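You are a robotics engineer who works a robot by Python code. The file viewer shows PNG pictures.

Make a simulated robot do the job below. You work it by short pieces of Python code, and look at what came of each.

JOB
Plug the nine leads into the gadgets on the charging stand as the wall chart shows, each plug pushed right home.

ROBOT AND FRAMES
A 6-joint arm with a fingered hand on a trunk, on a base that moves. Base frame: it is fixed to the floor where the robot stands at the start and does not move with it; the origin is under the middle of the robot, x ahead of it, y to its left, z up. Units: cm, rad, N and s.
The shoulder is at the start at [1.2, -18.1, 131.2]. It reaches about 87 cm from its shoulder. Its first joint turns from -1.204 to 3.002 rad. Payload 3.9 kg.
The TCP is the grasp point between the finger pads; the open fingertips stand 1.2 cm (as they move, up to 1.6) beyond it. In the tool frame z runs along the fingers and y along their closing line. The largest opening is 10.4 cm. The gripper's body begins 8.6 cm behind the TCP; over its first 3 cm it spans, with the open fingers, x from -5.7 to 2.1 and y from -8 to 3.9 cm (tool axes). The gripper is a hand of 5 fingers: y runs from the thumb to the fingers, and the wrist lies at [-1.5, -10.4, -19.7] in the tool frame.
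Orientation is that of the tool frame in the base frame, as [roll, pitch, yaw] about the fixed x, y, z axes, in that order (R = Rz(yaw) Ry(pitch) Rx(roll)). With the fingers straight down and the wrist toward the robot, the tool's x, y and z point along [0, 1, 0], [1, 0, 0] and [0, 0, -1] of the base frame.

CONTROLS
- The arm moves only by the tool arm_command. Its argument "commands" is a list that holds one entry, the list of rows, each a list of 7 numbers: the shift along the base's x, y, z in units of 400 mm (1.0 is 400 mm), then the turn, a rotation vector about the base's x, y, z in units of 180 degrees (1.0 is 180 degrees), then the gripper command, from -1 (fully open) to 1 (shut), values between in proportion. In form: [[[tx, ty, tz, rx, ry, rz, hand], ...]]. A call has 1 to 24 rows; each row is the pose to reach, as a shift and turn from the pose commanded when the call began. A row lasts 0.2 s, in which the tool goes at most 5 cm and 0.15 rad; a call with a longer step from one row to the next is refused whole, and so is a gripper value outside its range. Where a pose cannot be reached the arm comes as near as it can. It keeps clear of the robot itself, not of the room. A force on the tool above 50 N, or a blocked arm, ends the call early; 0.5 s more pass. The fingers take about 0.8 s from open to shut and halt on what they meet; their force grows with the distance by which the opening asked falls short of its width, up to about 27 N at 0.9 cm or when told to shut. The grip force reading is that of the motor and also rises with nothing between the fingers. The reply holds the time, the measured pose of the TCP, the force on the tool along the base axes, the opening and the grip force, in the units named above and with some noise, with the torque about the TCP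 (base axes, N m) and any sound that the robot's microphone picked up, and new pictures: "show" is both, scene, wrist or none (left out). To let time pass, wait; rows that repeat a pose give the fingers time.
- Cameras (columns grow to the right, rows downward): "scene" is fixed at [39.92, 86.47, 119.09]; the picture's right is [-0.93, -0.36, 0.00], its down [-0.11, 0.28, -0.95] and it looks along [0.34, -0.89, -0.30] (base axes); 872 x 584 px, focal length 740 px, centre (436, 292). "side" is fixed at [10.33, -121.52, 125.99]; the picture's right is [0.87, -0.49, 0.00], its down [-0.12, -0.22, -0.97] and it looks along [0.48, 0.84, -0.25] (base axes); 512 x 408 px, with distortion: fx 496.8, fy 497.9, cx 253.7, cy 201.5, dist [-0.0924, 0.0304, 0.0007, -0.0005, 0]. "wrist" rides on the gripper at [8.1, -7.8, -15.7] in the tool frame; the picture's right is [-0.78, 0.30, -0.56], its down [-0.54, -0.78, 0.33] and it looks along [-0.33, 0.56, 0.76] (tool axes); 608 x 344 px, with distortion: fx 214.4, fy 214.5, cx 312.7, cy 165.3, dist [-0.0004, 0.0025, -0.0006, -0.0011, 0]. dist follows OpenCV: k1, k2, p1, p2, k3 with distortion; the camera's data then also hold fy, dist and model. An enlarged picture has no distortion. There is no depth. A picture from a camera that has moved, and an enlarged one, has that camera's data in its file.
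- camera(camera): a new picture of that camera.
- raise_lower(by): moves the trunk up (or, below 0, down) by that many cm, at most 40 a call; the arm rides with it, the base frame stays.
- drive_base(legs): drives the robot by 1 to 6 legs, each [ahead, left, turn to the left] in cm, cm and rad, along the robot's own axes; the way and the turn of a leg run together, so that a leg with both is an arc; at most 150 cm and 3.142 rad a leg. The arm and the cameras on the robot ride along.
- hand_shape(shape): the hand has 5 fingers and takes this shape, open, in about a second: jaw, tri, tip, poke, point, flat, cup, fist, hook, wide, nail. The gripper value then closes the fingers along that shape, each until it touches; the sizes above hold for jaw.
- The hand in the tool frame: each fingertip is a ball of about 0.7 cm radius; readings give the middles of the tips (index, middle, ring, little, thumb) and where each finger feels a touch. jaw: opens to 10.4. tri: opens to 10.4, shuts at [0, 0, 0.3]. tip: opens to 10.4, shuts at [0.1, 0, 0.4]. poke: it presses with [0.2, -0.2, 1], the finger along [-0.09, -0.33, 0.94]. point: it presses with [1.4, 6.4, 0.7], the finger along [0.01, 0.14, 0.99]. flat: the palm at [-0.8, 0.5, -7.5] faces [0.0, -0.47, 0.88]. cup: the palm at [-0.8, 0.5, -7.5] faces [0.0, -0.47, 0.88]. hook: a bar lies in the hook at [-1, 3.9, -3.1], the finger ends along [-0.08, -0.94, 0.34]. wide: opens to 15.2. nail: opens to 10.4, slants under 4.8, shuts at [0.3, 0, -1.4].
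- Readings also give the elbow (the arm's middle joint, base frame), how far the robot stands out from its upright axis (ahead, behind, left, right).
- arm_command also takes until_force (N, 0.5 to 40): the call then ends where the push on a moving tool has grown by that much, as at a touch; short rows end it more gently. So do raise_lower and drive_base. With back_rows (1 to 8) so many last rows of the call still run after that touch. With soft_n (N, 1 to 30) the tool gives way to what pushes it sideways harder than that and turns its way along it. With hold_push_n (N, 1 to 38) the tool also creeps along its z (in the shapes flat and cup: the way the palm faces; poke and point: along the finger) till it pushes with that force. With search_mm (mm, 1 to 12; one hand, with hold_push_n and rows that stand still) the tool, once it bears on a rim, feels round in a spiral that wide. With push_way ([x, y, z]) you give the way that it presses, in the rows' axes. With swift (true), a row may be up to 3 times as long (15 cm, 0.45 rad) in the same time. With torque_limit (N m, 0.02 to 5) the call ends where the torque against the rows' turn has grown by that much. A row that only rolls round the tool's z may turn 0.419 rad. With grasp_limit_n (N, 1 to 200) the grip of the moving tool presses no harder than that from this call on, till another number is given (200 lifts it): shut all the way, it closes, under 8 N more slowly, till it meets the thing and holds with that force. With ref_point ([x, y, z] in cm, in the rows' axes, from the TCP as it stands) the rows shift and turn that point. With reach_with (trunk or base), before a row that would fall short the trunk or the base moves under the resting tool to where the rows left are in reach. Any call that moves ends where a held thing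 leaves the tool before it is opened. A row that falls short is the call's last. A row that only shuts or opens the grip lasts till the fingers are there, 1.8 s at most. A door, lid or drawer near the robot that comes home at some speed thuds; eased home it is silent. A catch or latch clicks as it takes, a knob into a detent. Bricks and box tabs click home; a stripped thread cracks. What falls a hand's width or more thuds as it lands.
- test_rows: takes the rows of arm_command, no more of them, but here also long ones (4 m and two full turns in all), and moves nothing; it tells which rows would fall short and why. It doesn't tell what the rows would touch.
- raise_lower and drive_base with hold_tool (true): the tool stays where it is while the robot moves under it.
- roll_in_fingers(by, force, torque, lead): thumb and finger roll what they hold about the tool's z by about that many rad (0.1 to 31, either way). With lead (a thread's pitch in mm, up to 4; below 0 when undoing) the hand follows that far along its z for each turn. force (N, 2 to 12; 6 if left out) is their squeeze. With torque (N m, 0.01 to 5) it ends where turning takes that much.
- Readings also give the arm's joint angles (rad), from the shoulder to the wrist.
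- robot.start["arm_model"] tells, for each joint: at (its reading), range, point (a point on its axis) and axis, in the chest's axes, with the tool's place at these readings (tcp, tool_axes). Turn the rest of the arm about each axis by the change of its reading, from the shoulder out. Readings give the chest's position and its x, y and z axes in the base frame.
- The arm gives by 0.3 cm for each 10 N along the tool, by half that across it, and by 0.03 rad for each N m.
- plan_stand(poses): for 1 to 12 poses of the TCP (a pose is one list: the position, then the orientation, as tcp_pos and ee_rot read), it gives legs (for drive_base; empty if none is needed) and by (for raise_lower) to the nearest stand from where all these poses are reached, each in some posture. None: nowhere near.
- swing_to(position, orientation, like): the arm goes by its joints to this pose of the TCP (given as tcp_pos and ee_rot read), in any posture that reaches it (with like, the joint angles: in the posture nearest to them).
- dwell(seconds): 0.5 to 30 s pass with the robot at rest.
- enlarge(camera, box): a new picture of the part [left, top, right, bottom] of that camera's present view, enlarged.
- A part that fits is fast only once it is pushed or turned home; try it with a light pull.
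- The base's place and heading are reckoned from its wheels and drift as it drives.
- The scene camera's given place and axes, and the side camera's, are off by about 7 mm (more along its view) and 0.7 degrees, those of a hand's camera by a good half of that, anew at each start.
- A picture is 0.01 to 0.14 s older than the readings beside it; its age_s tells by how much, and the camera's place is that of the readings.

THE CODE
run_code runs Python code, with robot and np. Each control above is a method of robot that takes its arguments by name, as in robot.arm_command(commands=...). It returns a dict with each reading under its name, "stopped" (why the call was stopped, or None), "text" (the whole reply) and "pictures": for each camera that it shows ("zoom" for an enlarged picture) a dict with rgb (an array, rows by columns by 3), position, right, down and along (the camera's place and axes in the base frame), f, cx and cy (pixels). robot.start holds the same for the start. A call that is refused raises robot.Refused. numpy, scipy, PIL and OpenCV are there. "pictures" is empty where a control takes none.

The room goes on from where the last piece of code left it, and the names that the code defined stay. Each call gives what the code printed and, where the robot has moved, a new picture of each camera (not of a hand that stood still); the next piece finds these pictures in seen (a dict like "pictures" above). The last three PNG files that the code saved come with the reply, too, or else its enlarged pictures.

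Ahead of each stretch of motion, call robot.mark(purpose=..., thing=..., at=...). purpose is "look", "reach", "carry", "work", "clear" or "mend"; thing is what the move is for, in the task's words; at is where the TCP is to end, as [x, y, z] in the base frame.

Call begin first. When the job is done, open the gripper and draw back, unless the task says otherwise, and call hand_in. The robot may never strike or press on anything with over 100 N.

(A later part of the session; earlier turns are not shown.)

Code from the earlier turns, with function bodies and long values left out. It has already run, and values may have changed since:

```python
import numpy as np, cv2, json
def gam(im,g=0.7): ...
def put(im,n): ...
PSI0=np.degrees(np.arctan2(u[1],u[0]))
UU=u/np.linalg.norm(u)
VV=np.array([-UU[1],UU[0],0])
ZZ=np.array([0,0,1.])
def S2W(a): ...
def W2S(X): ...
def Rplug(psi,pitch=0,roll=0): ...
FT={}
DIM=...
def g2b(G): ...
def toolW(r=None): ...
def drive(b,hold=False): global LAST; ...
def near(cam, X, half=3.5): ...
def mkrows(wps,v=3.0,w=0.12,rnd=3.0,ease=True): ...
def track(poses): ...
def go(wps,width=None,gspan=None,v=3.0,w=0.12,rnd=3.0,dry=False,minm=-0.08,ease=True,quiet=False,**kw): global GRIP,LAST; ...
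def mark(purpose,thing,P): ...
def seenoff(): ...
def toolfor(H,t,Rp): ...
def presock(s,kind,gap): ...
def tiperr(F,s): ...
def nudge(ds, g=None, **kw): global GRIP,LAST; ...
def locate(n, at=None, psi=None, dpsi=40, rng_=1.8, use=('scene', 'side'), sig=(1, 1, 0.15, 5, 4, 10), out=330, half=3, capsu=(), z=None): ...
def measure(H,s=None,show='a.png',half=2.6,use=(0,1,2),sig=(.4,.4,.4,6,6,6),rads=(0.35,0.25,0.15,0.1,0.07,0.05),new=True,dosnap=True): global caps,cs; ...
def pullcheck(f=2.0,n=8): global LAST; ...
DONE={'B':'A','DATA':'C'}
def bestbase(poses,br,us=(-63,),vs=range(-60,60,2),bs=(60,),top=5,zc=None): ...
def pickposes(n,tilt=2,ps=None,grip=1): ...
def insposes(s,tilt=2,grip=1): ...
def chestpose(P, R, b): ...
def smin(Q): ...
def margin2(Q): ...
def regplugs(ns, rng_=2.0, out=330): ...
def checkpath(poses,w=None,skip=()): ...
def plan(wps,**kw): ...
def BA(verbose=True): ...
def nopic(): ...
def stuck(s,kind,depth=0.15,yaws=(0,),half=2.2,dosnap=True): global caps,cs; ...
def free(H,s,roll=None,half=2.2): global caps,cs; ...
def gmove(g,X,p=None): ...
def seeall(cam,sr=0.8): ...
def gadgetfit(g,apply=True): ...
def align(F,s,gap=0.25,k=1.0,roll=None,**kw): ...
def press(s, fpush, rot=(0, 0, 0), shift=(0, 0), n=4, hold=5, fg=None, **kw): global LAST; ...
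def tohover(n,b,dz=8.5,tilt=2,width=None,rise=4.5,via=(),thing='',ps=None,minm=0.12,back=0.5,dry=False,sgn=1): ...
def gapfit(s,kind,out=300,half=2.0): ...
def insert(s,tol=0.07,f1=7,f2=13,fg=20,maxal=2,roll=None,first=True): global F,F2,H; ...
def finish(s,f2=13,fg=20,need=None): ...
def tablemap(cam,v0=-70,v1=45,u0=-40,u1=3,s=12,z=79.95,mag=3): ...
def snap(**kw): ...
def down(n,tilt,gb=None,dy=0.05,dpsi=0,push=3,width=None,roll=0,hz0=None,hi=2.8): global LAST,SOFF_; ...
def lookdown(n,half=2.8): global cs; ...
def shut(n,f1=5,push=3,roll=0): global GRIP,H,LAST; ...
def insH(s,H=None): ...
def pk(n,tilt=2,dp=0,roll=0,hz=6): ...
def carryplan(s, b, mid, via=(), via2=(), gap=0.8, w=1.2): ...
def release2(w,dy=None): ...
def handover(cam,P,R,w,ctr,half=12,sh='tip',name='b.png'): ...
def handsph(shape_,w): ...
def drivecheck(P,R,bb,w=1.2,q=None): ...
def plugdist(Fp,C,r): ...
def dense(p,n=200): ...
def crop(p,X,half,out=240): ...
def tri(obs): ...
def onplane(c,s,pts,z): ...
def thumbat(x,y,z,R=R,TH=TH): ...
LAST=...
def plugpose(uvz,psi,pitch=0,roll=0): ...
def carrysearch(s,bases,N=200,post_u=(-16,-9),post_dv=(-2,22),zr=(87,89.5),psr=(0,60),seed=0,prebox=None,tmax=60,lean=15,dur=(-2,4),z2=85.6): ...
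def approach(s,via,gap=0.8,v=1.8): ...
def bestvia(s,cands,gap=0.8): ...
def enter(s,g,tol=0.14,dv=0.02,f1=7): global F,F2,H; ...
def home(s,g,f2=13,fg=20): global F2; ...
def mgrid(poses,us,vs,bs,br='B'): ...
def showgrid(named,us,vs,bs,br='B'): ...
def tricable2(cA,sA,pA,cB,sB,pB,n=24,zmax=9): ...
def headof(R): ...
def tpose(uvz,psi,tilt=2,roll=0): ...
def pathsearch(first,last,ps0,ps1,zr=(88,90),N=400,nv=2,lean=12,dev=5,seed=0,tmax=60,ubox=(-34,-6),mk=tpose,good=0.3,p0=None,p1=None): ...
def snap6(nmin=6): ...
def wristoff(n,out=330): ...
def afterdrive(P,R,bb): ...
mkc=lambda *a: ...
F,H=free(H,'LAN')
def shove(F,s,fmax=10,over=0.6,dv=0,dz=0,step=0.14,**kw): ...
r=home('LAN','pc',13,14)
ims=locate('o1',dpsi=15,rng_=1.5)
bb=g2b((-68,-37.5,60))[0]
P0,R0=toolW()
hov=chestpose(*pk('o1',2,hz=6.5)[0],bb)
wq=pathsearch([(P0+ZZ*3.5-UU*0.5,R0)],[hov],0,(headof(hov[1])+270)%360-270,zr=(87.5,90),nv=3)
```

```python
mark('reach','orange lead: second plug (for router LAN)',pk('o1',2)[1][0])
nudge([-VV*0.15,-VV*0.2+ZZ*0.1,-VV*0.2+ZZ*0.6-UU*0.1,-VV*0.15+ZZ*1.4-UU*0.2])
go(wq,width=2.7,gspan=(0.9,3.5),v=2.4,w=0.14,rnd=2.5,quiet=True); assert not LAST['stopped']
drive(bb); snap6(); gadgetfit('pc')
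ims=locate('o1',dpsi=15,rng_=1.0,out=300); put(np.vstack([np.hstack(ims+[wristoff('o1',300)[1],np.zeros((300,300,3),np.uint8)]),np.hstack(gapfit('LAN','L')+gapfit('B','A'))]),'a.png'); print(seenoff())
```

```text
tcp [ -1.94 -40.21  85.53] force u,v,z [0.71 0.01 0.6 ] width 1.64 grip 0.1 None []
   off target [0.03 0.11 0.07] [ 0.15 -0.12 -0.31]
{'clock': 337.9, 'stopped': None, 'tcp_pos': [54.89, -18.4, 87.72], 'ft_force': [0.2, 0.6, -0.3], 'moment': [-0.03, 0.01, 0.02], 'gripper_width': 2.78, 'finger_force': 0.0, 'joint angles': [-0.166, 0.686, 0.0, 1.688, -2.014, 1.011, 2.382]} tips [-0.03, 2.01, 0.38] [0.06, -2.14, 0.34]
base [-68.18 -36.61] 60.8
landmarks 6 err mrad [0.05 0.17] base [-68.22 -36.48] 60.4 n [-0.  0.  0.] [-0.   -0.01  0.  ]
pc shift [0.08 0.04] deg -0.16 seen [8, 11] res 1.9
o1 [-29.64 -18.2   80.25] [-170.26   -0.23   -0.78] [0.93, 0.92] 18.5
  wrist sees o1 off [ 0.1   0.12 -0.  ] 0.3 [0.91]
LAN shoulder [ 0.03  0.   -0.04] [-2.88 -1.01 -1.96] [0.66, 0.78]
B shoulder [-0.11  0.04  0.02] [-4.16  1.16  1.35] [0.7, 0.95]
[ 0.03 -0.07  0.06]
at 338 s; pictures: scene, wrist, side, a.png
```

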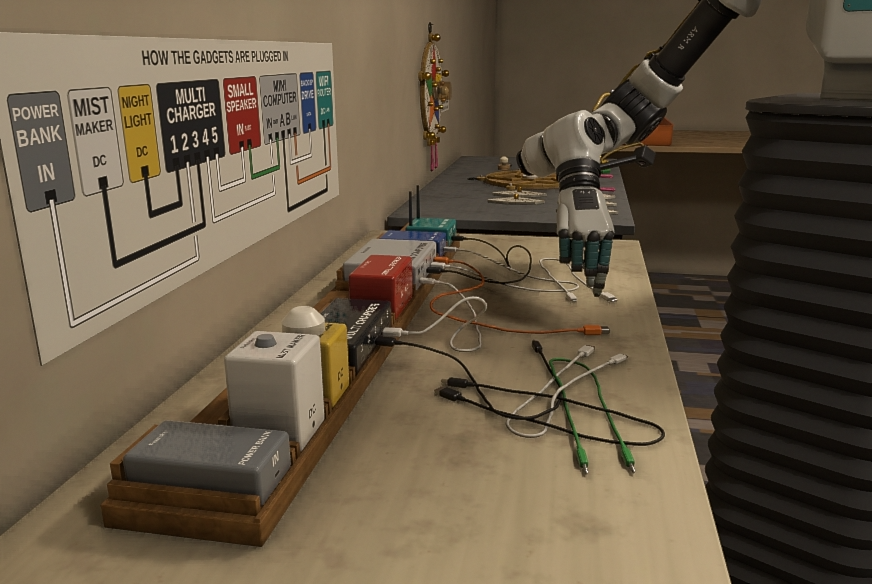

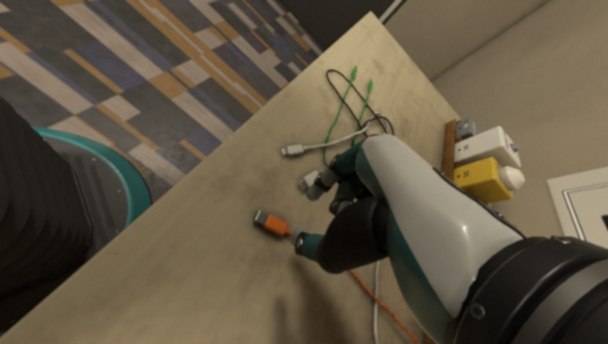

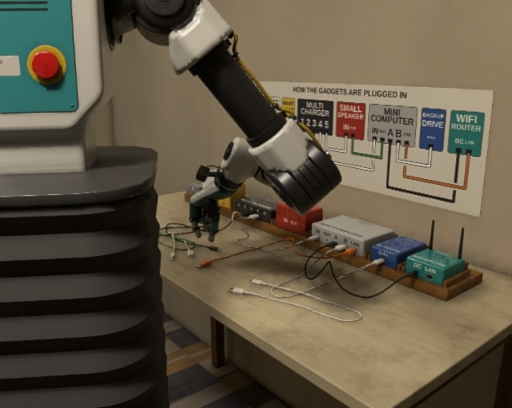

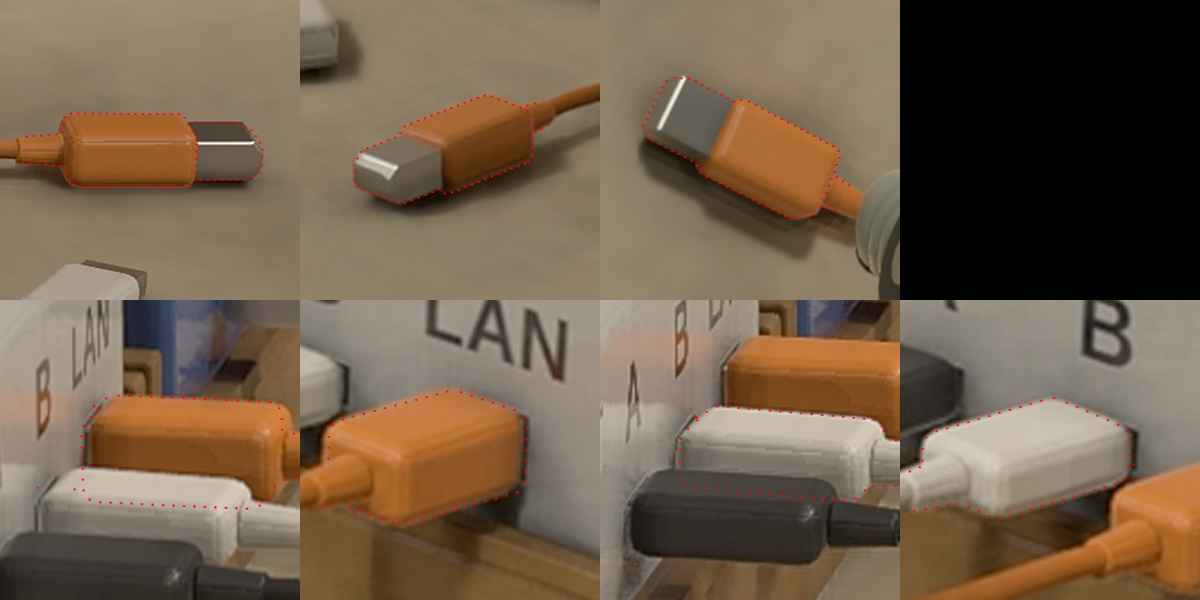

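```python
FT['o1']['t']=FT['o1']['t']+UU*0.08+VV*0.1
tz=down('o1',2,push=2.0,roll=-1,dy=0.0)
shut('o1',f1=10,push=1.5); print(LAST['finger_force'])
mark('carry','orange lead: plug to router LAN',toolfor(H,presock('rLAN','L',0.8),Rplug(PSI0))[0])
nudge([ZZ*z for z in(0.15,0.4,1.0,1.9,2.8,3.5,3.9)],grasp_limit_n=11)
F,H=measure(H); print(LAST['fingertips'][0],LAST['fingertips'][4])
p0=W2S(F['t'])
wq=pathsearch([],[plugpose((-6,-61,85.3),-5)]+insH('rLAN')[:2],-170,-5,zr=(87.5,89.5),nv=3,mk=plugpose,p0=p0,p1=(-6,-61,85.3),good=0.25,dev=4)
ms,qs=track(mkrows(wq,3.5,0.2,2.5,False)); print(ms.round(2))
```

```text
rows 6 margin 0.66 at 0 arm clear 12.9 hand clear (2.62, -1, [0.1, 3.5, -2.1]) at 5 end q [-0.15  0.56  1.46 -1.98  0.92  2.13]
   off target [-0.07 -0.05  0.12] [0.15 0.12 0.19]
   press [-0.1, -0.2, 2.7] tips over table [0.76 0.71] touch [None, None, None, None, [0.38, -2.41, 1.24]] width 2.86
   shut: width 1.31 tips [0.07 1.11 0.3 ] [ 0.07 -1.36  0.37] over table [0.83 0.71] touch [[0.1, 0.59, 0.3], None, None, None, [-0.01, -0.86, 0.31]] in hand [ 1.51 -0.08  0.58]
9.9
tcp [-27.9  -17.68  84.71] force u,v,z [-0.14  0.42  1.  ] width 1.27 grip 11.0 None ['touch: [[0.09, 0.67, 0.22], -, -, -, [-0.04, -0.87, 0.29]]']
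landmarks 7 err mrad [0.09 0.15] base [-68.21 -36.47] 60.4 n [-0.    0.03  0.03] [-0.05 -0.03  0.03]
plug [-29.61 -18.15  84.23] yaw,pitch,roll [-168.5     0.13    1.15] q [0.85, 0.7, 0.82] | in hand [ 1.68 -0.05  0.58] moved [0.17 0.04 0.  ] [ 1.84 -0.35  1.63]
[0.17, 1.06, 0.38] [-0.01, -1.42, 0.19]
margin 0.26 [([-23.7, -28.8, 88.1], -135.0, -2.0, 2.0), ([-17.6, -40.2, 89.4], -89.0, -1.0, 6.0), ([-12.9, -50.5, 88.2], -51.0, 0.0, 5.0)]
[0.83 0.91 0.82 0.7  0.57 0.46 0.36 0.3  0.26 0.26 0.3  0.33 0.39 0.48 0.52 0.61 0.46]
at 344 s; pictures: scene, wrist, side, a.png
```

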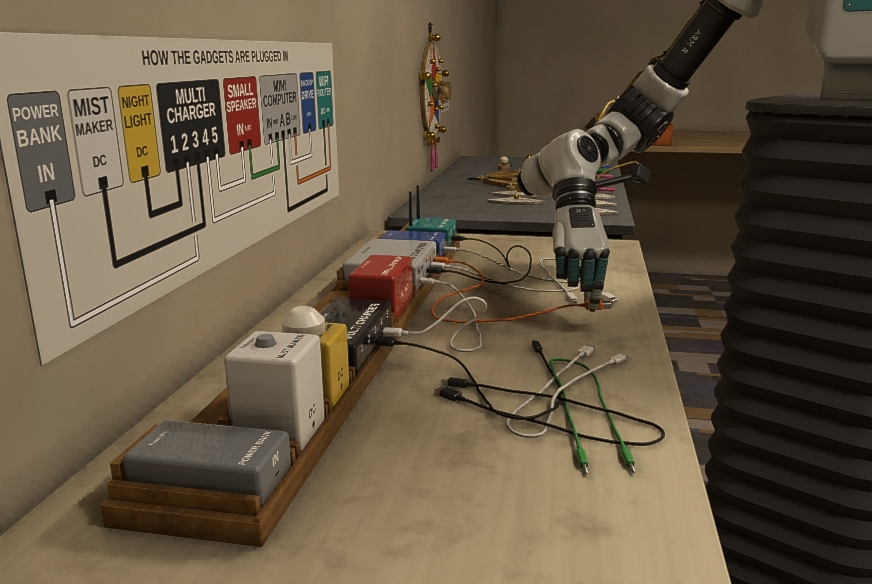

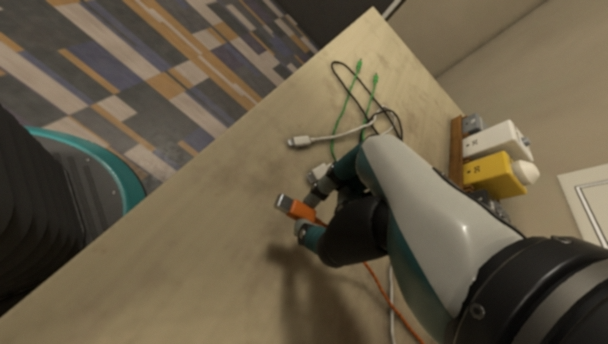

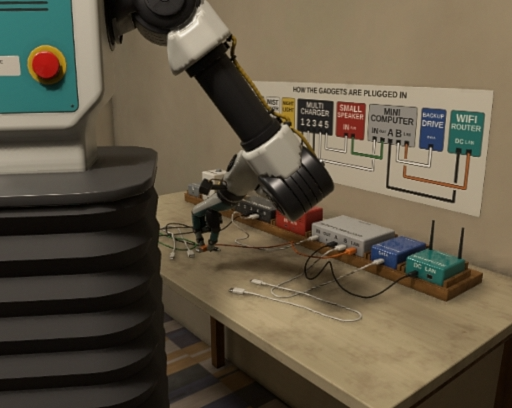

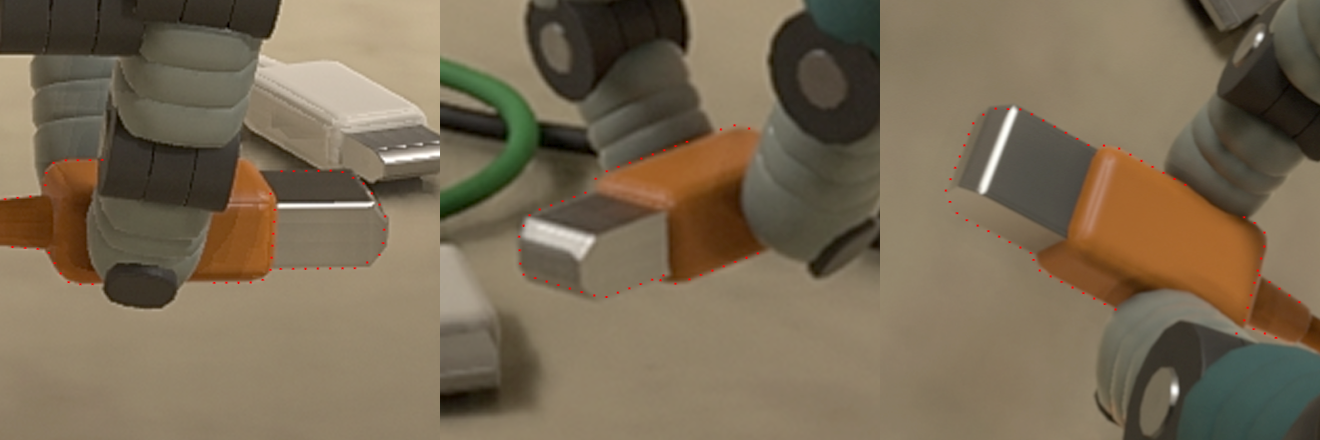

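```python
gadgetfit('rt')
approach('rLAN',[((-23.2,-28.8,88.3),-135,-2,2),((-17.3,-40.2,89.4),-89,-1,6),((-12.7,-51,88.2),-51,0,5),((-6,-61,85.2),-5)],v=2.2)
F,H=free(H,'rLAN')
```

```text
rt shift [-0.1  -0.05] deg 0.02 seen [2, 6] res 0.6
   rows 30 margin 0.25 at 16 arm clear 11.6 hand clear (0.79, 20, [0.0, -1.7, -0.7]) at 29 end q [-0.4   1.18  1.03 -2.3   1.41 -0.86]
   off target [ 0.04 -0.22 -0.12] [ 0.01  0.14 -0.37]
landmarks 3 err mrad [0.12 0.23] base [-68.19 -36.57] 60.4 n [ 0.02 -0.04  0.  ] [ 0.06 -0.01 -0.07]
TIP u,v,z [-0.63 -0.04 -0.12] yaw,pitch,roll [-0.05  1.82  0.72] q [0.75, 0.9, 0.79] | in hand [ 1.76 -0.08  0.61] [1.69 0.04 2.9 ]
at 351 s; pictures: scene, wrist, side, a.png
```

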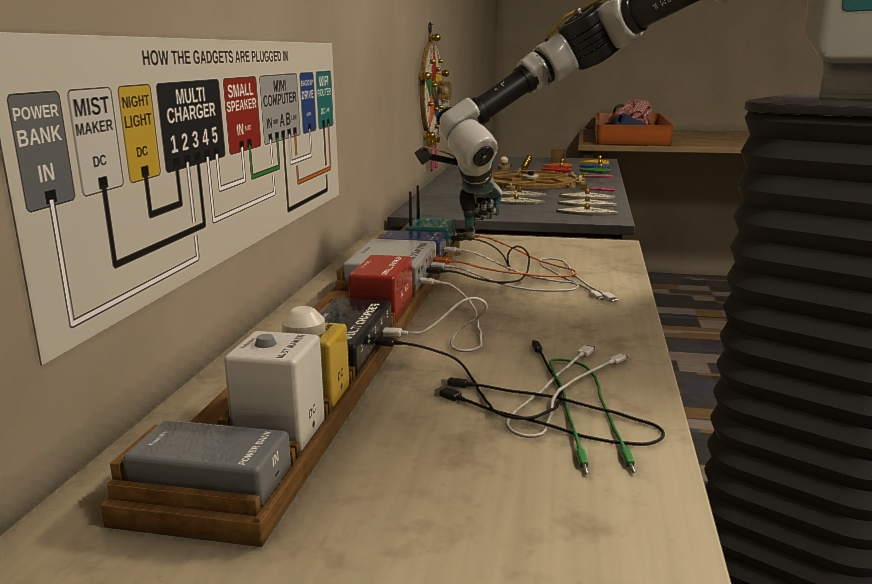

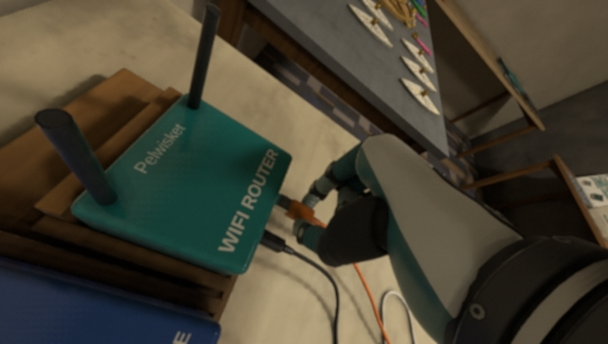

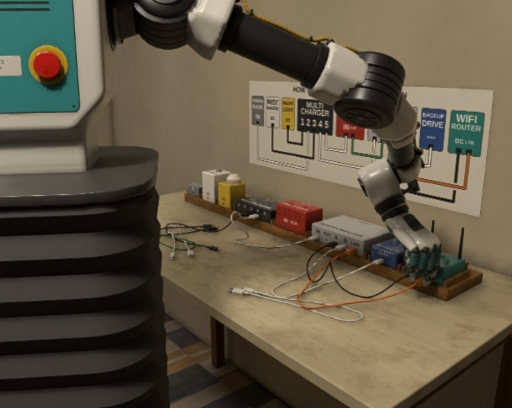

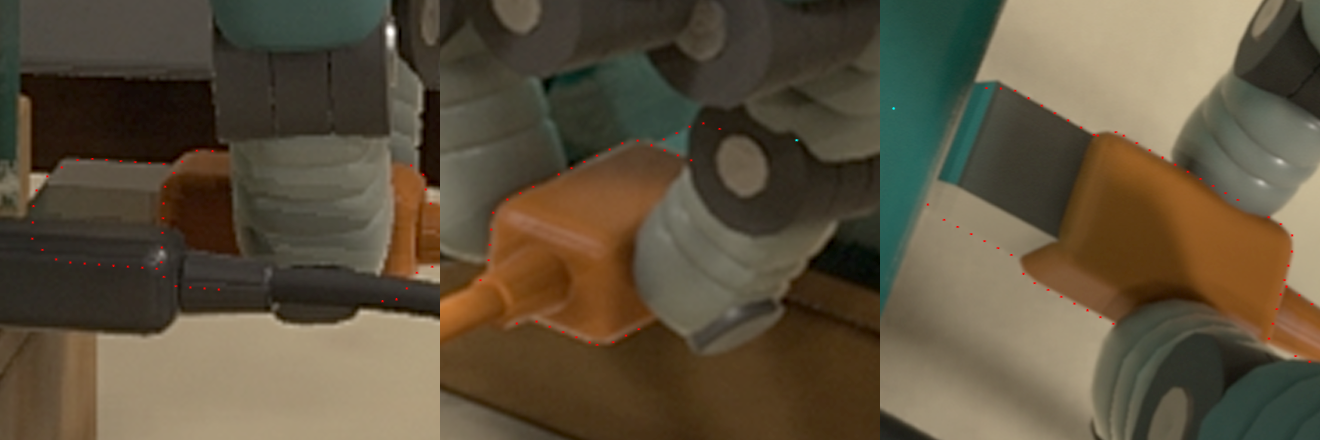

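```python
mark('work','push the orange plug into router LAN',toolW()[0]+UU*1.9)
r=shove(F,'rLAN',fmax=7,over=0.2,dv=0.02,step=0.17); print(r)
gadgetfit('rt'); F2=stuck('rLAN','L',yaws=(-4,0,4),depth=0.8)
```

```text
tcp [ -2.12 -61.05  84.24] force u,v,z [-6.62  1.01  1.1 ] width 0.94 grip 11.0 None ['touch: [[0.09, 0.61, 0.38], -, -, -, [-0.02, -0.86, 0.27]]']
tool from home u,v,z [-0.3  -0.05  0.11]
False
rt shift [ 0.1  -0.04] deg 0.01 seen [1, 0] res 2.0
landmarks 3 err mrad [0.2  0.23] base [-68.25 -36.48] 60.3 n [ 0.04  0.02 -0.05] [ 0.01  0.02 -0.07]
shoulder [-0.63  0.01  0.02] yaw,pitch,roll [0.63 1.09 0.16] [0.6, 0.94, 0.8] tip [0.69 0.03 0.04] in hand [ 1.52 -0.12  0.6 ] tips [0.09, 1.21, 0.41] [-0.06, -1.43, 0.3]
at 354 s; pictures: scene, wrist, side, a.png
```

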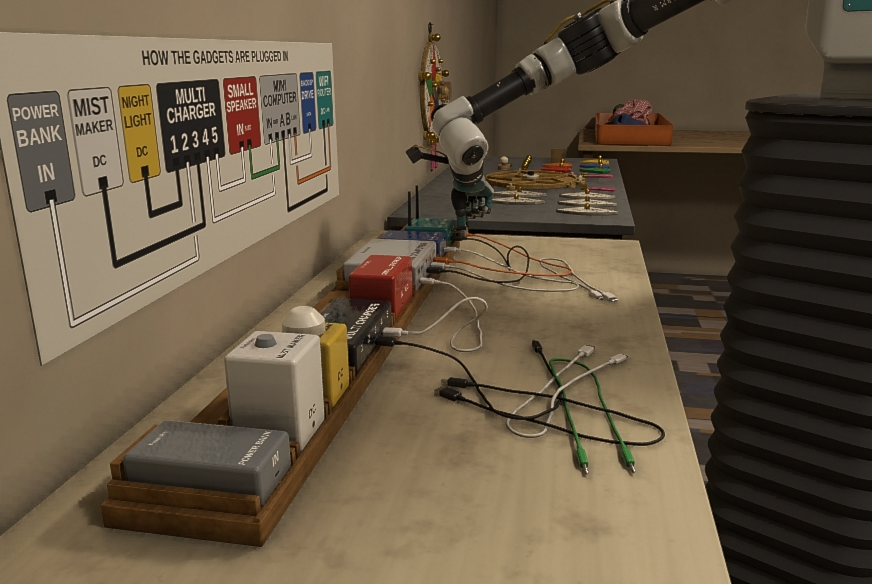

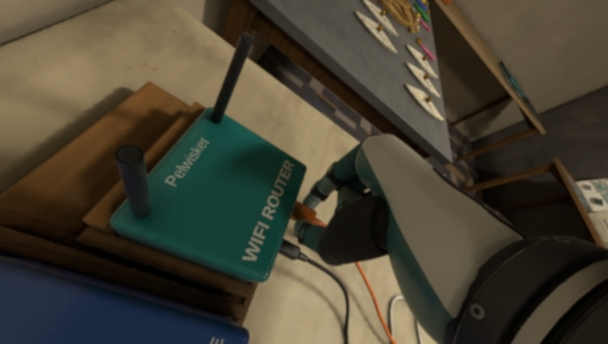

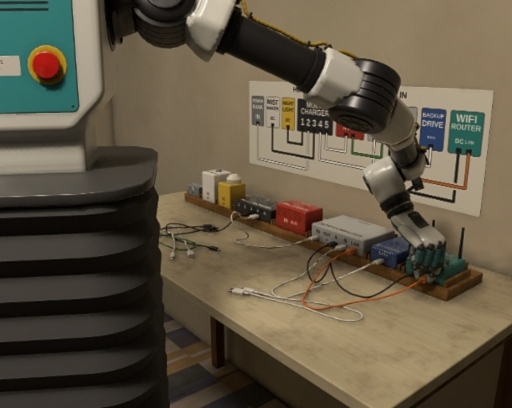

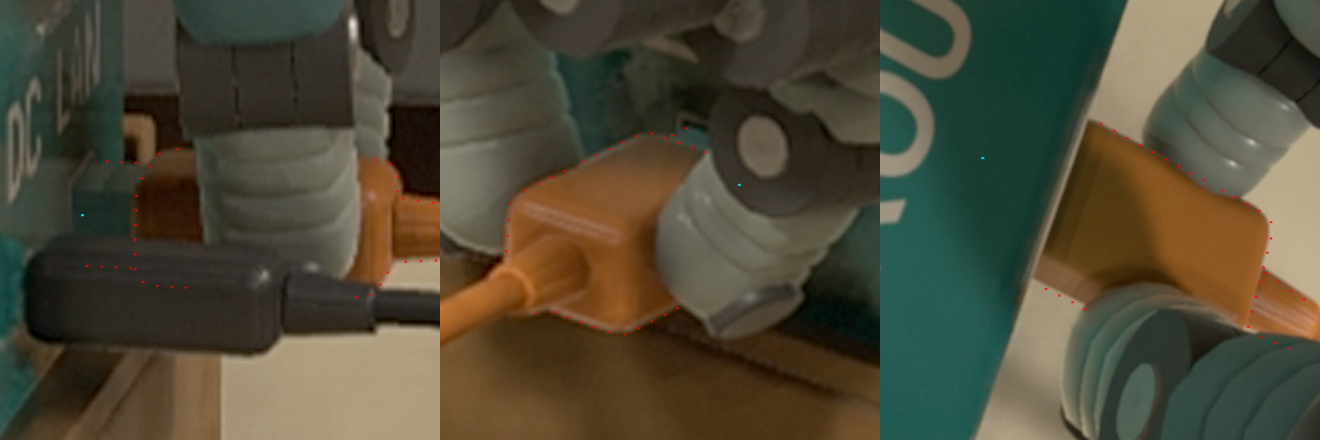

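```python
def home(s,g,f2=13,fg=20,need=None):
    global F2
    k=F2['kind']; r=finish(s,f2,fg,need); print('snap',r)
    if r: pullcheck(2.0,9)
    gadgetfit(g); F2=stuck(s,k,yaws=(-3,0,3),depth=DIM[k][3]-0.08); return r
r=home('rLAN','rt',13,14,need=0.6)
```

```text
tcp [ -1.53 -60.93  84.26] force u,v,z [-10.38   0.12   1.8 ] width 1.15 grip 14.5 None ['touch: [[0.09, 0.62, 0.35], -, -, -, [0.03, -0.77, 0.32]]', 'heard: snap']
snap True
pull: came back 0.53 force u 3.0 None ['mean force: [0.09, 1.02, -1.22]']
rt shift [-0.07 -0.08] deg 0.0 seen [1, 0] res 1.7
landmarks 3 err mrad [0.35 0.4 ] base [-68.21 -36.58] 60.4 n [-0.05  0.02  0.02] [ 0.03 -0.08 -0.12]
shoulder [-0.1   0.09  0.05] yaw,pitch,roll [-1.81 -0.55  0.79] [0.72, 0.92, 1.0] tip [1.22 0.05 0.04] in hand [ 1.76 -0.07  0.6 ] tips [0.07, 1.03, 0.26] [0.23, -1.39, 0.33]
at 359 s; pictures: scene, wrist, side, a.png
```

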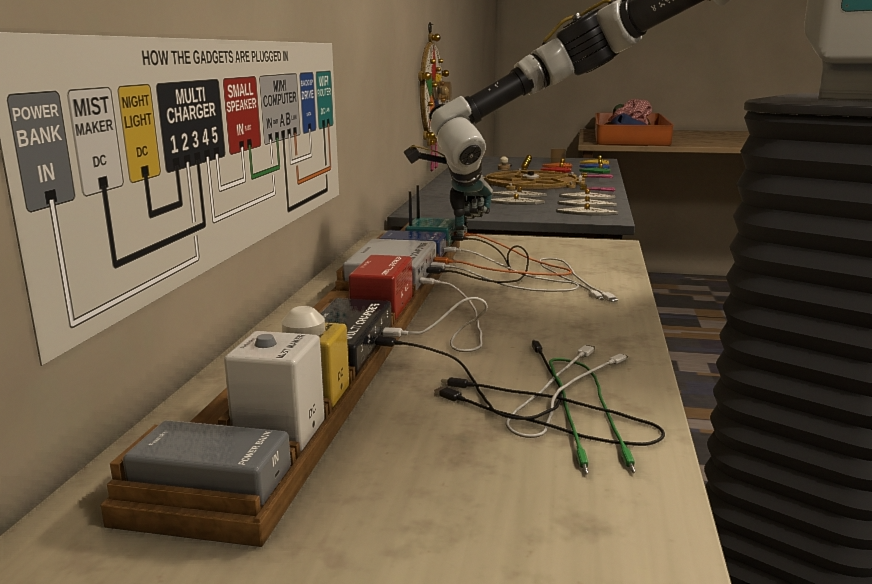

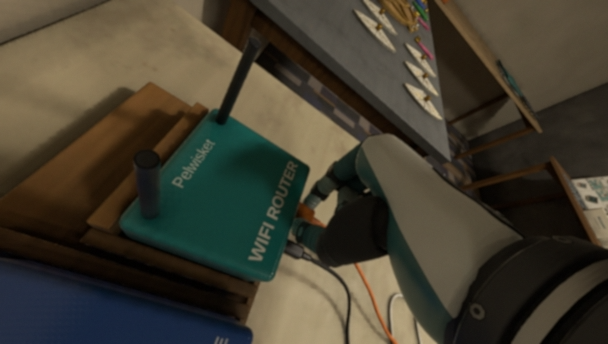

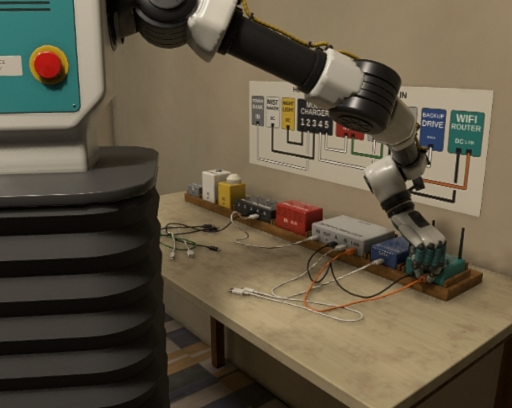

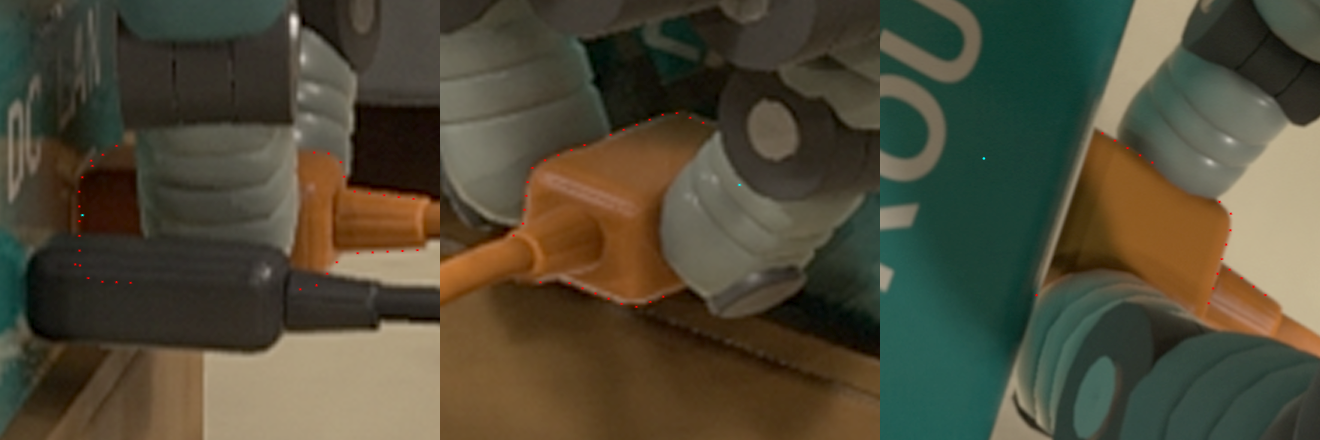

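```python
mark('clear','let go of the plug in router LAN',toolW()[0]+ZZ*4); release2(1.85,dy=-0.05); DONE['rLAN']='L'
put(tablemap('scene',v0=-66,v1=-20,u0=-40,u1=0,s=24,mag=6),'a.png')
X=S2W([-27,-40,80]); put(np.hstack([cv2.resize(gam(near(k,X,11)['rgb'],0.8),(750,750)) for k in('scene','side')]),'b.png')
ims=locate('w4A',at=(-31,-35.5),psi=115,dpsi=25,rng_=2)+locate('w4B',at=(-28.5,-35),psi=120,dpsi=30,rng_=2); put(np.hstack(ims),'c.png')
```

```text
tcp [ -2.06 -60.79  84.38] force u,v,z [ 0.57 -0.28  0.7 ] width 1.74 grip 0.1 None ['touch: [-, -, -, -, [0.0, -2.54, 0.16]]']
tips [0.08, 1.57, 0.4] [-0.15, -1.68, 0.35]
w4A [-31.82 -33.96  80.11] [117.41  -0.54   0.12] [0.87, 0.81] 15.9
w4B [-29.68 -34.82  80.06] [113.03  -0.35   0.09] [0.91, 0.56] 17.1
at 361 s; pictures: scene, wrist, side, a.png, b.png, c.png
```

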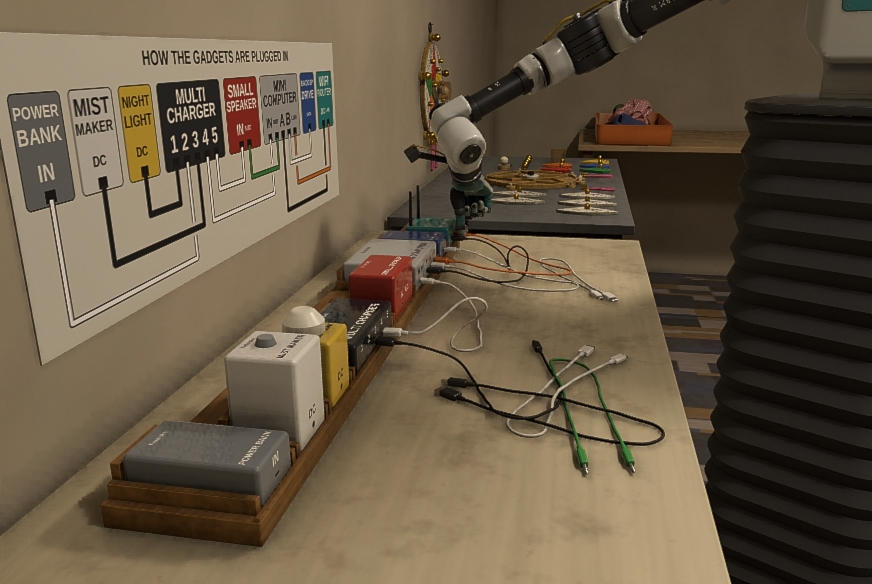

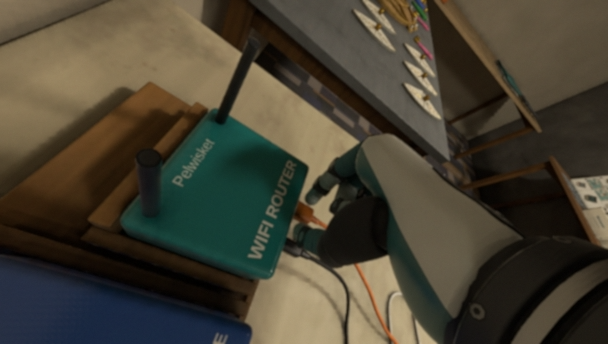

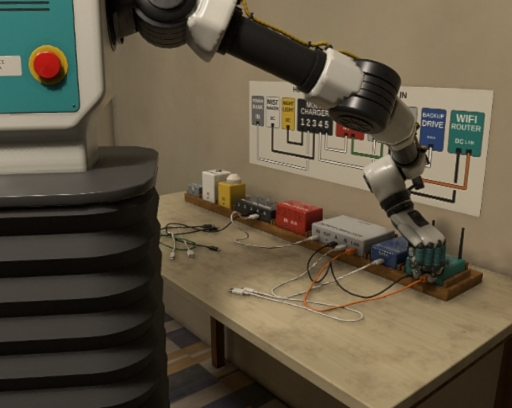

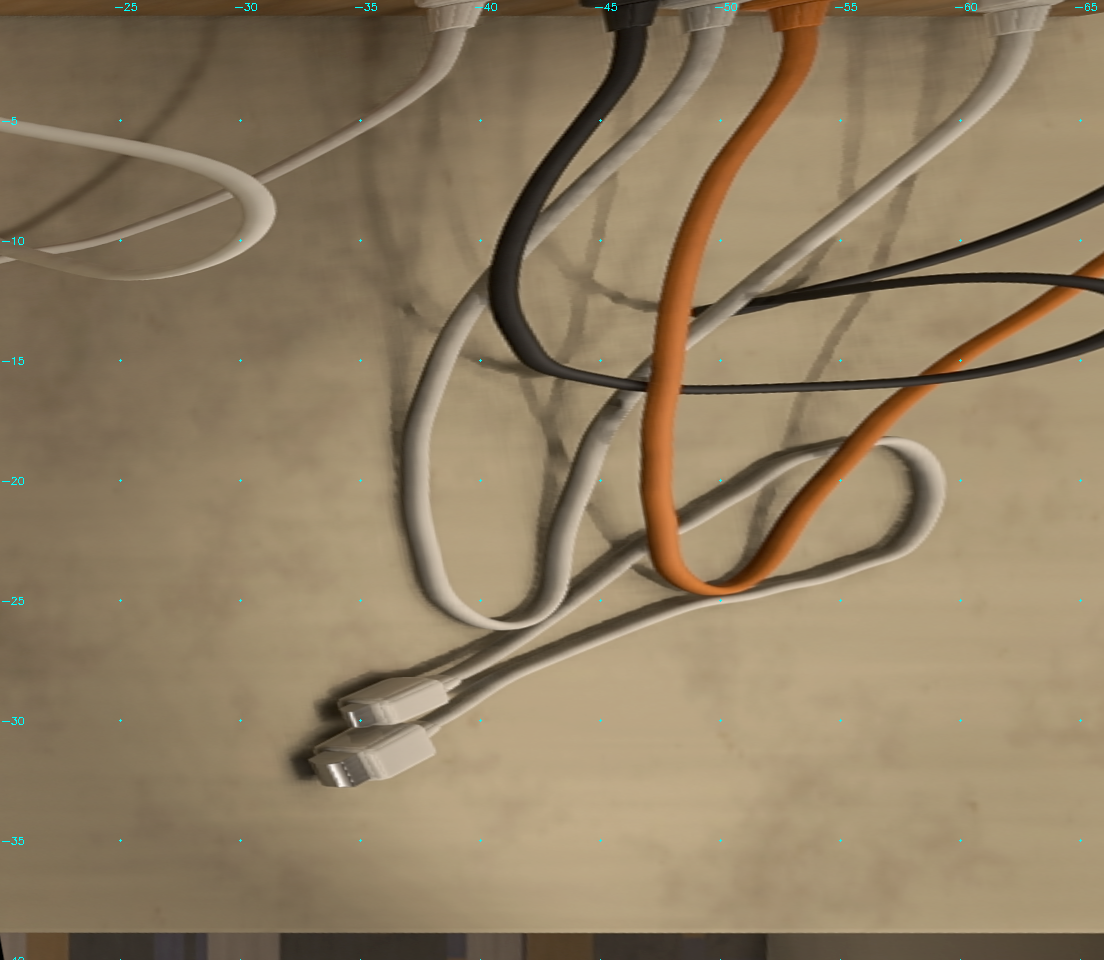

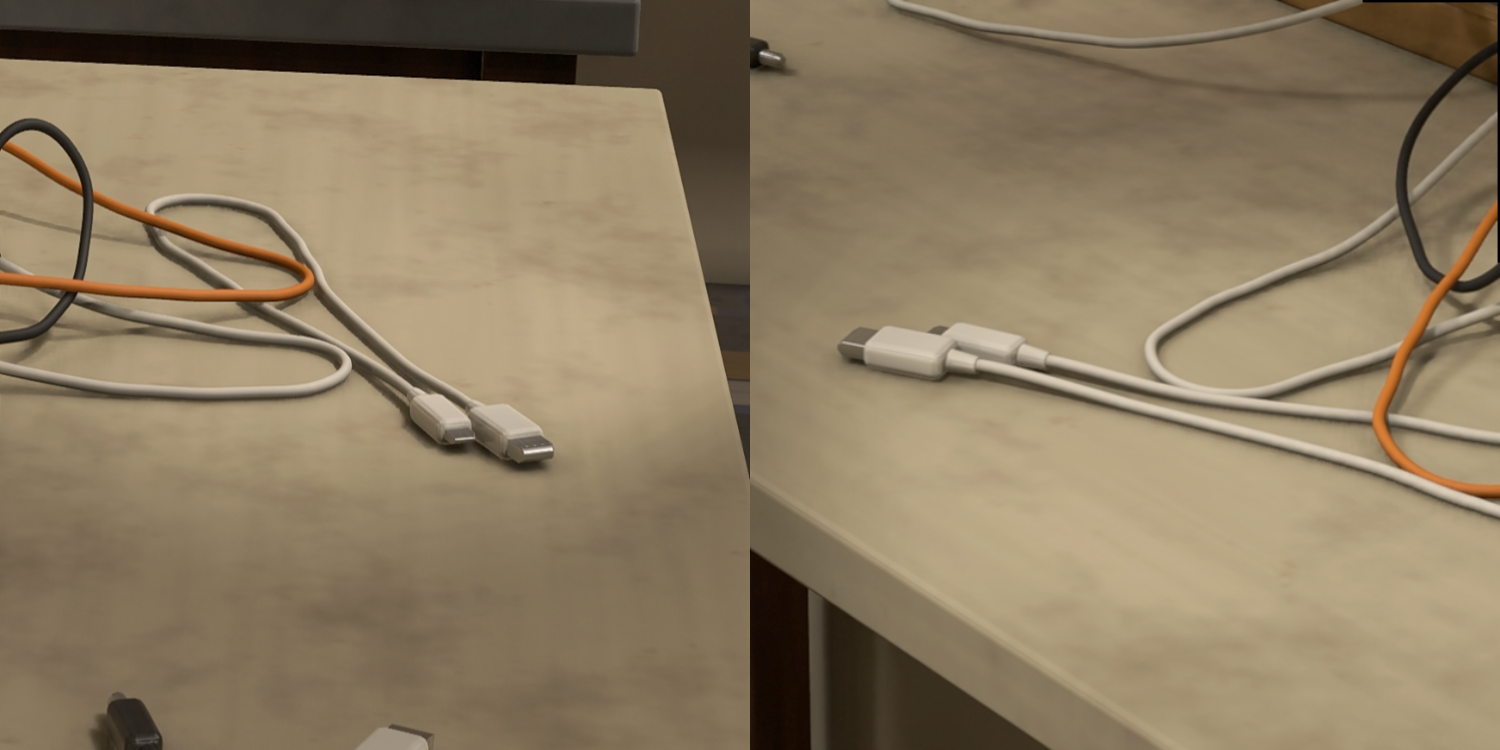

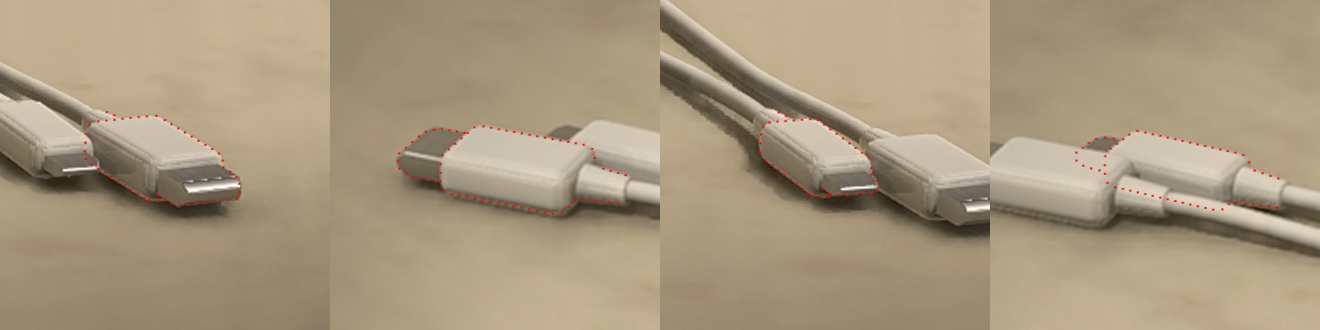

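```python
Gs=showgrid({'w4A':pk('w4A',2)},(-72,-78,-84),list(range(-46,-6,3)),(30,40,50,60)); nopic()
```

```text
v         -46   -43   -40   -37   -34   -31   -28   -25   -22   -19   -16   -13   -10    -7
-72  30 w4A       .     .     .     .  0.04  0.10  0.14  0.18  0.21  0.12     .     .     .     .
-72  40 w4A       .     .     .     .     .  0.00     .     .     .     .     .     .     .     .
-72  50 w4A       .     .     .     .     .     .     .     .     .     .     .     .     .     .
-72  60 w4A       .     .     .     .     .     .     .     .     .     .     .     .     .     .
-78  30 w4A       .     .     .     .     .     .     .     .     .     .     .     .     .     .
-78  40 w4A       .     .  0.01  0.07  0.12  0.17  0.20  0.14     .     .     .     .     .     .
-78  50 w4A       .     .     .  0.01  0.01     .     .     .     .     .     .     .     .     .
-78  60 w4A       .     .     .     .     .     .     .     .     .     .     .     .     .     .
-84  30 w4A       .     .     .     .     .     .     .     .     .     .     .  0.07  0.25  0.19
-84  40 w4A       .  0.05  0.11  0.12  0.14  0.14  0.14  0.11  0.06     .     .     .     .     .
-84  50 w4A    0.03  0.09  0.14  0.18  0.21  0.18     .     .     .     .     .     .     .     .
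-84  60 w4A    0.05  0.06  0.06     .     .     .     .     .     .     .     .     .     .     .
at 361 s; pictures: z.png
```

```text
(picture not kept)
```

```python
for tilt in(-6,2,8):
    print('tilt',tilt); o=bestbase(pk('w4A',tilt,0,-1,hz=5),'B',us=(-72,-75,-78,-81,-84),vs=range(-40,-6,2),bs=(25,30,35,40,45,50),top=4)
nopic()
```

```text
tilt -6
   [-81. -20.  35.] 0.22 [-0.51  1.13  1.8  -2.64  0.62 -2.47] [-0.43  0.92  1.63 -2.62  0.56 -2.73]
   [-84. -22.  40.] 0.21 [-0.53  1.18  1.75 -2.65  0.6  -2.36] [-0.43  0.96  1.59 -2.63  0.55 -2.63]
   [-81. -18.  35.] 0.21 [-0.58  1.22  1.79 -2.65  0.55 -2.37] [-0.48  0.97  1.61 -2.59  0.5  -2.71]
   [-81. -22.  35.] 0.2 [-0.45  1.05  1.81 -2.65  0.69 -2.54] [-0.39  0.86  1.65 -2.66  0.62 -2.75]
tilt 2
   [-84.  -8.  25.] 0.41 [-0.32  1.01  1.3  -1.6   0.51  2.54] [-0.22  0.84  1.13 -1.6   0.53  2.33]
   [-84. -10.  25.] 0.35 [-0.29  0.98  1.34 -1.72  0.54  2.65] [-0.2   0.83  1.17 -1.71  0.54  2.43]
   [-84. -30.  45.] 0.3 [-0.46  1.1   1.74 -2.56  0.61 -2.36] [-0.39  0.9   1.57 -2.55  0.56 -2.61]
   [-81.  -8.  25.] 0.3 [-0.48  1.08  1.41 -1.56  0.4   2.6 ] [-0.35  0.88  1.24 -1.57  0.46  2.38]
tilt 8
   [-84. -10.  25.] 0.49 [-0.27  0.96  1.26 -1.52  0.59  2.47] [-0.17  0.81  1.08 -1.52  0.61  2.28]
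   [-84.  -8.  25.] 0.49 [-0.29  0.98  1.22 -1.41  0.59  2.38] [-0.18  0.83  1.04 -1.44  0.62  2.2 ]
   [-84. -12.  25.] 0.43 [-0.24  0.93  1.29 -1.62  0.61  2.57] [-0.15  0.79  1.12 -1.61  0.61  2.36]
   [-81. -10.  25.] 0.39 [-0.42  1.02  1.37 -1.46  0.49  2.51] [-0.3   0.84  1.2  -1.49  0.54  2.32]
at 361 s; pictures: z.png
```

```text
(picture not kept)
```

```python
print(W2S([0,0,0]))
bb=g2b((-84,-30,45))[0]; P0,R0=toolW(); Ph,Rh=pk('w4A',2,0,-1,hz=6.0)[0]; hov=chestpose(Ph,Rh,bb); print(W2S(hov[0]),headof(hov[1]))
for z in(87.2,88):
    hv=(np.r_[hov[0][:2],z],hov[1])
    wq=pathsearch([(P0+ZZ*3.5-UU*0.5,R0)],[hv],0,headof(hov[1]),zr=(87.6,90),nv=3,lean=20,N=700,ubox=(-25,-4),good=0.22); plan(wq,w=2.2); drivecheck(*hv,bb)
    if z==87.2: wq1=wq
nopic()
```

```text
[-78.99   8.8    0.  ]
[-15.68 -27.77  86.82] 132.8885061396918
margin 0.26 [([-5.0, -52.5, 89.7], 34.0, -2.0, -6.0), ([-9.1, -45.0, 89.2], 65.0, -12.0, 2.0), ([-12.5, -36.3, 88.4], 104.0, -4.0, 7.0)]
   rows 24 margin 0.26 at 20 arm clear 11.7 hand clear (0.07, 20, [0.0, -1.9, 0.3]) at 0 end q [-0.47  1.15  1.8  -2.57  0.66 -2.3 ]
   drive clear (8.9, -1, [-31.0, -35.5, 87.2]) | mid [-22.9, -31.6, 87.2] end [-31.0, -35.5, 87.2]
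margin 0.27 [([-5.0, -52.5, 89.7], 34.0, -2.0, -6.0), ([-9.1, -45.0, 89.2], 65.0, -12.0, 2.0), ([-12.5, -36.3, 88.4], 104.0, -4.0, 7.0)]
   rows 24 margin 0.27 at 21 arm clear 11.7 hand clear (0.07, 20, [0.0, -1.9, 0.3]) at 0 end q [-0.48  1.19  1.82 -2.56  0.67 -2.26]
   drive clear (9.0, -1, [-31.0, -35.5, 88.0]) | mid [-22.9, -31.6, 88.0] end [-31.0, -35.5, 88.0]
at 361 s; pictures: z.png
```

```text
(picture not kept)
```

```python
mark('reach','white lead: USB-A plug (for charger 5)',pk('w4A',2)[1][0])
nudge([-VV*0.12+ZZ*0.05,-VV*0.15+ZZ*0.5-UU*0.1,-VV*0.15+ZZ*1.4-UU*0.2])
go(wq1,width=2.3,gspan=(0.9,3.5),v=2.4,w=0.14,rnd=2.5,quiet=True); assert not LAST['stopped']
drive(bb); snap6(); gadgetfit('rt')
ims=locate('w4A',dpsi=10,rng_=0.8,out=300)+locate('w4B',dpsi=10,rng_=0.8,out=300)
put(np.vstack([np.hstack(ims),np.hstack([wristoff('w4A',300)[1],wristoff('w4B',300)[1]]+gapfit('rLAN','L'))]),'a.png'); print(seenoff())
```

```text
tcp [ -2.15 -60.93  85.85] force u,v,z [ 0.5  -0.77 -0.7 ] width 1.91 grip 0.0 None []
   off target [ 0.01 -0.19 -0.09] [ 0.19 -0.22 -0.21]
{'clock': 369.2, 'stopped': None, 'tcp_pos': [54.9, -36.22, 87.51], 'ft_force': [-0.4, 0.5, -0.7], 'moment': [0.02, 0.01, 0.01], 'gripper_width': 2.28, 'finger_force': 0.0, 'joint angles': [-0.482, 1.168, 0.0, 1.82, -2.595, 0.66, -2.253]} tips [-0.03, 1.86, 0.41] [0.06, -1.93, 0.31]
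base [-83.26 -30.27] 44.7
landmarks 28 err mrad [0.15 0.82] base [-83.58 -30.38] 44.5 n [ 0.02 -0.01 -0.03] [-0.02  0.   -0.01]
rt shift [-0.09 -0.07] deg -0.07 seen [2, 5] res 0.7
w4A [-31.82 -33.95  80.11] [118.55  -0.89   1.5 ] [0.91, 0.56] 13.8
w4B [-29.67 -34.84  80.05] [113.04  -0.45   0.07] [0.91, 0.52] 16.9
  wrist sees w4A off [ 0.05 -0.09  0.  ] -1.0 [0.9]
  wrist sees w4B off [ 0.04 -0.04  0.  ] -0.4 [0.85]
rLAN shoulder [-0.07  0.02  0.05] [-2.52  0.03  1.4 ] [0.81, 0.9]
[ 0.04 -0.07  0.04]
at 369 s; pictures: scene, wrist, side, a.png
```

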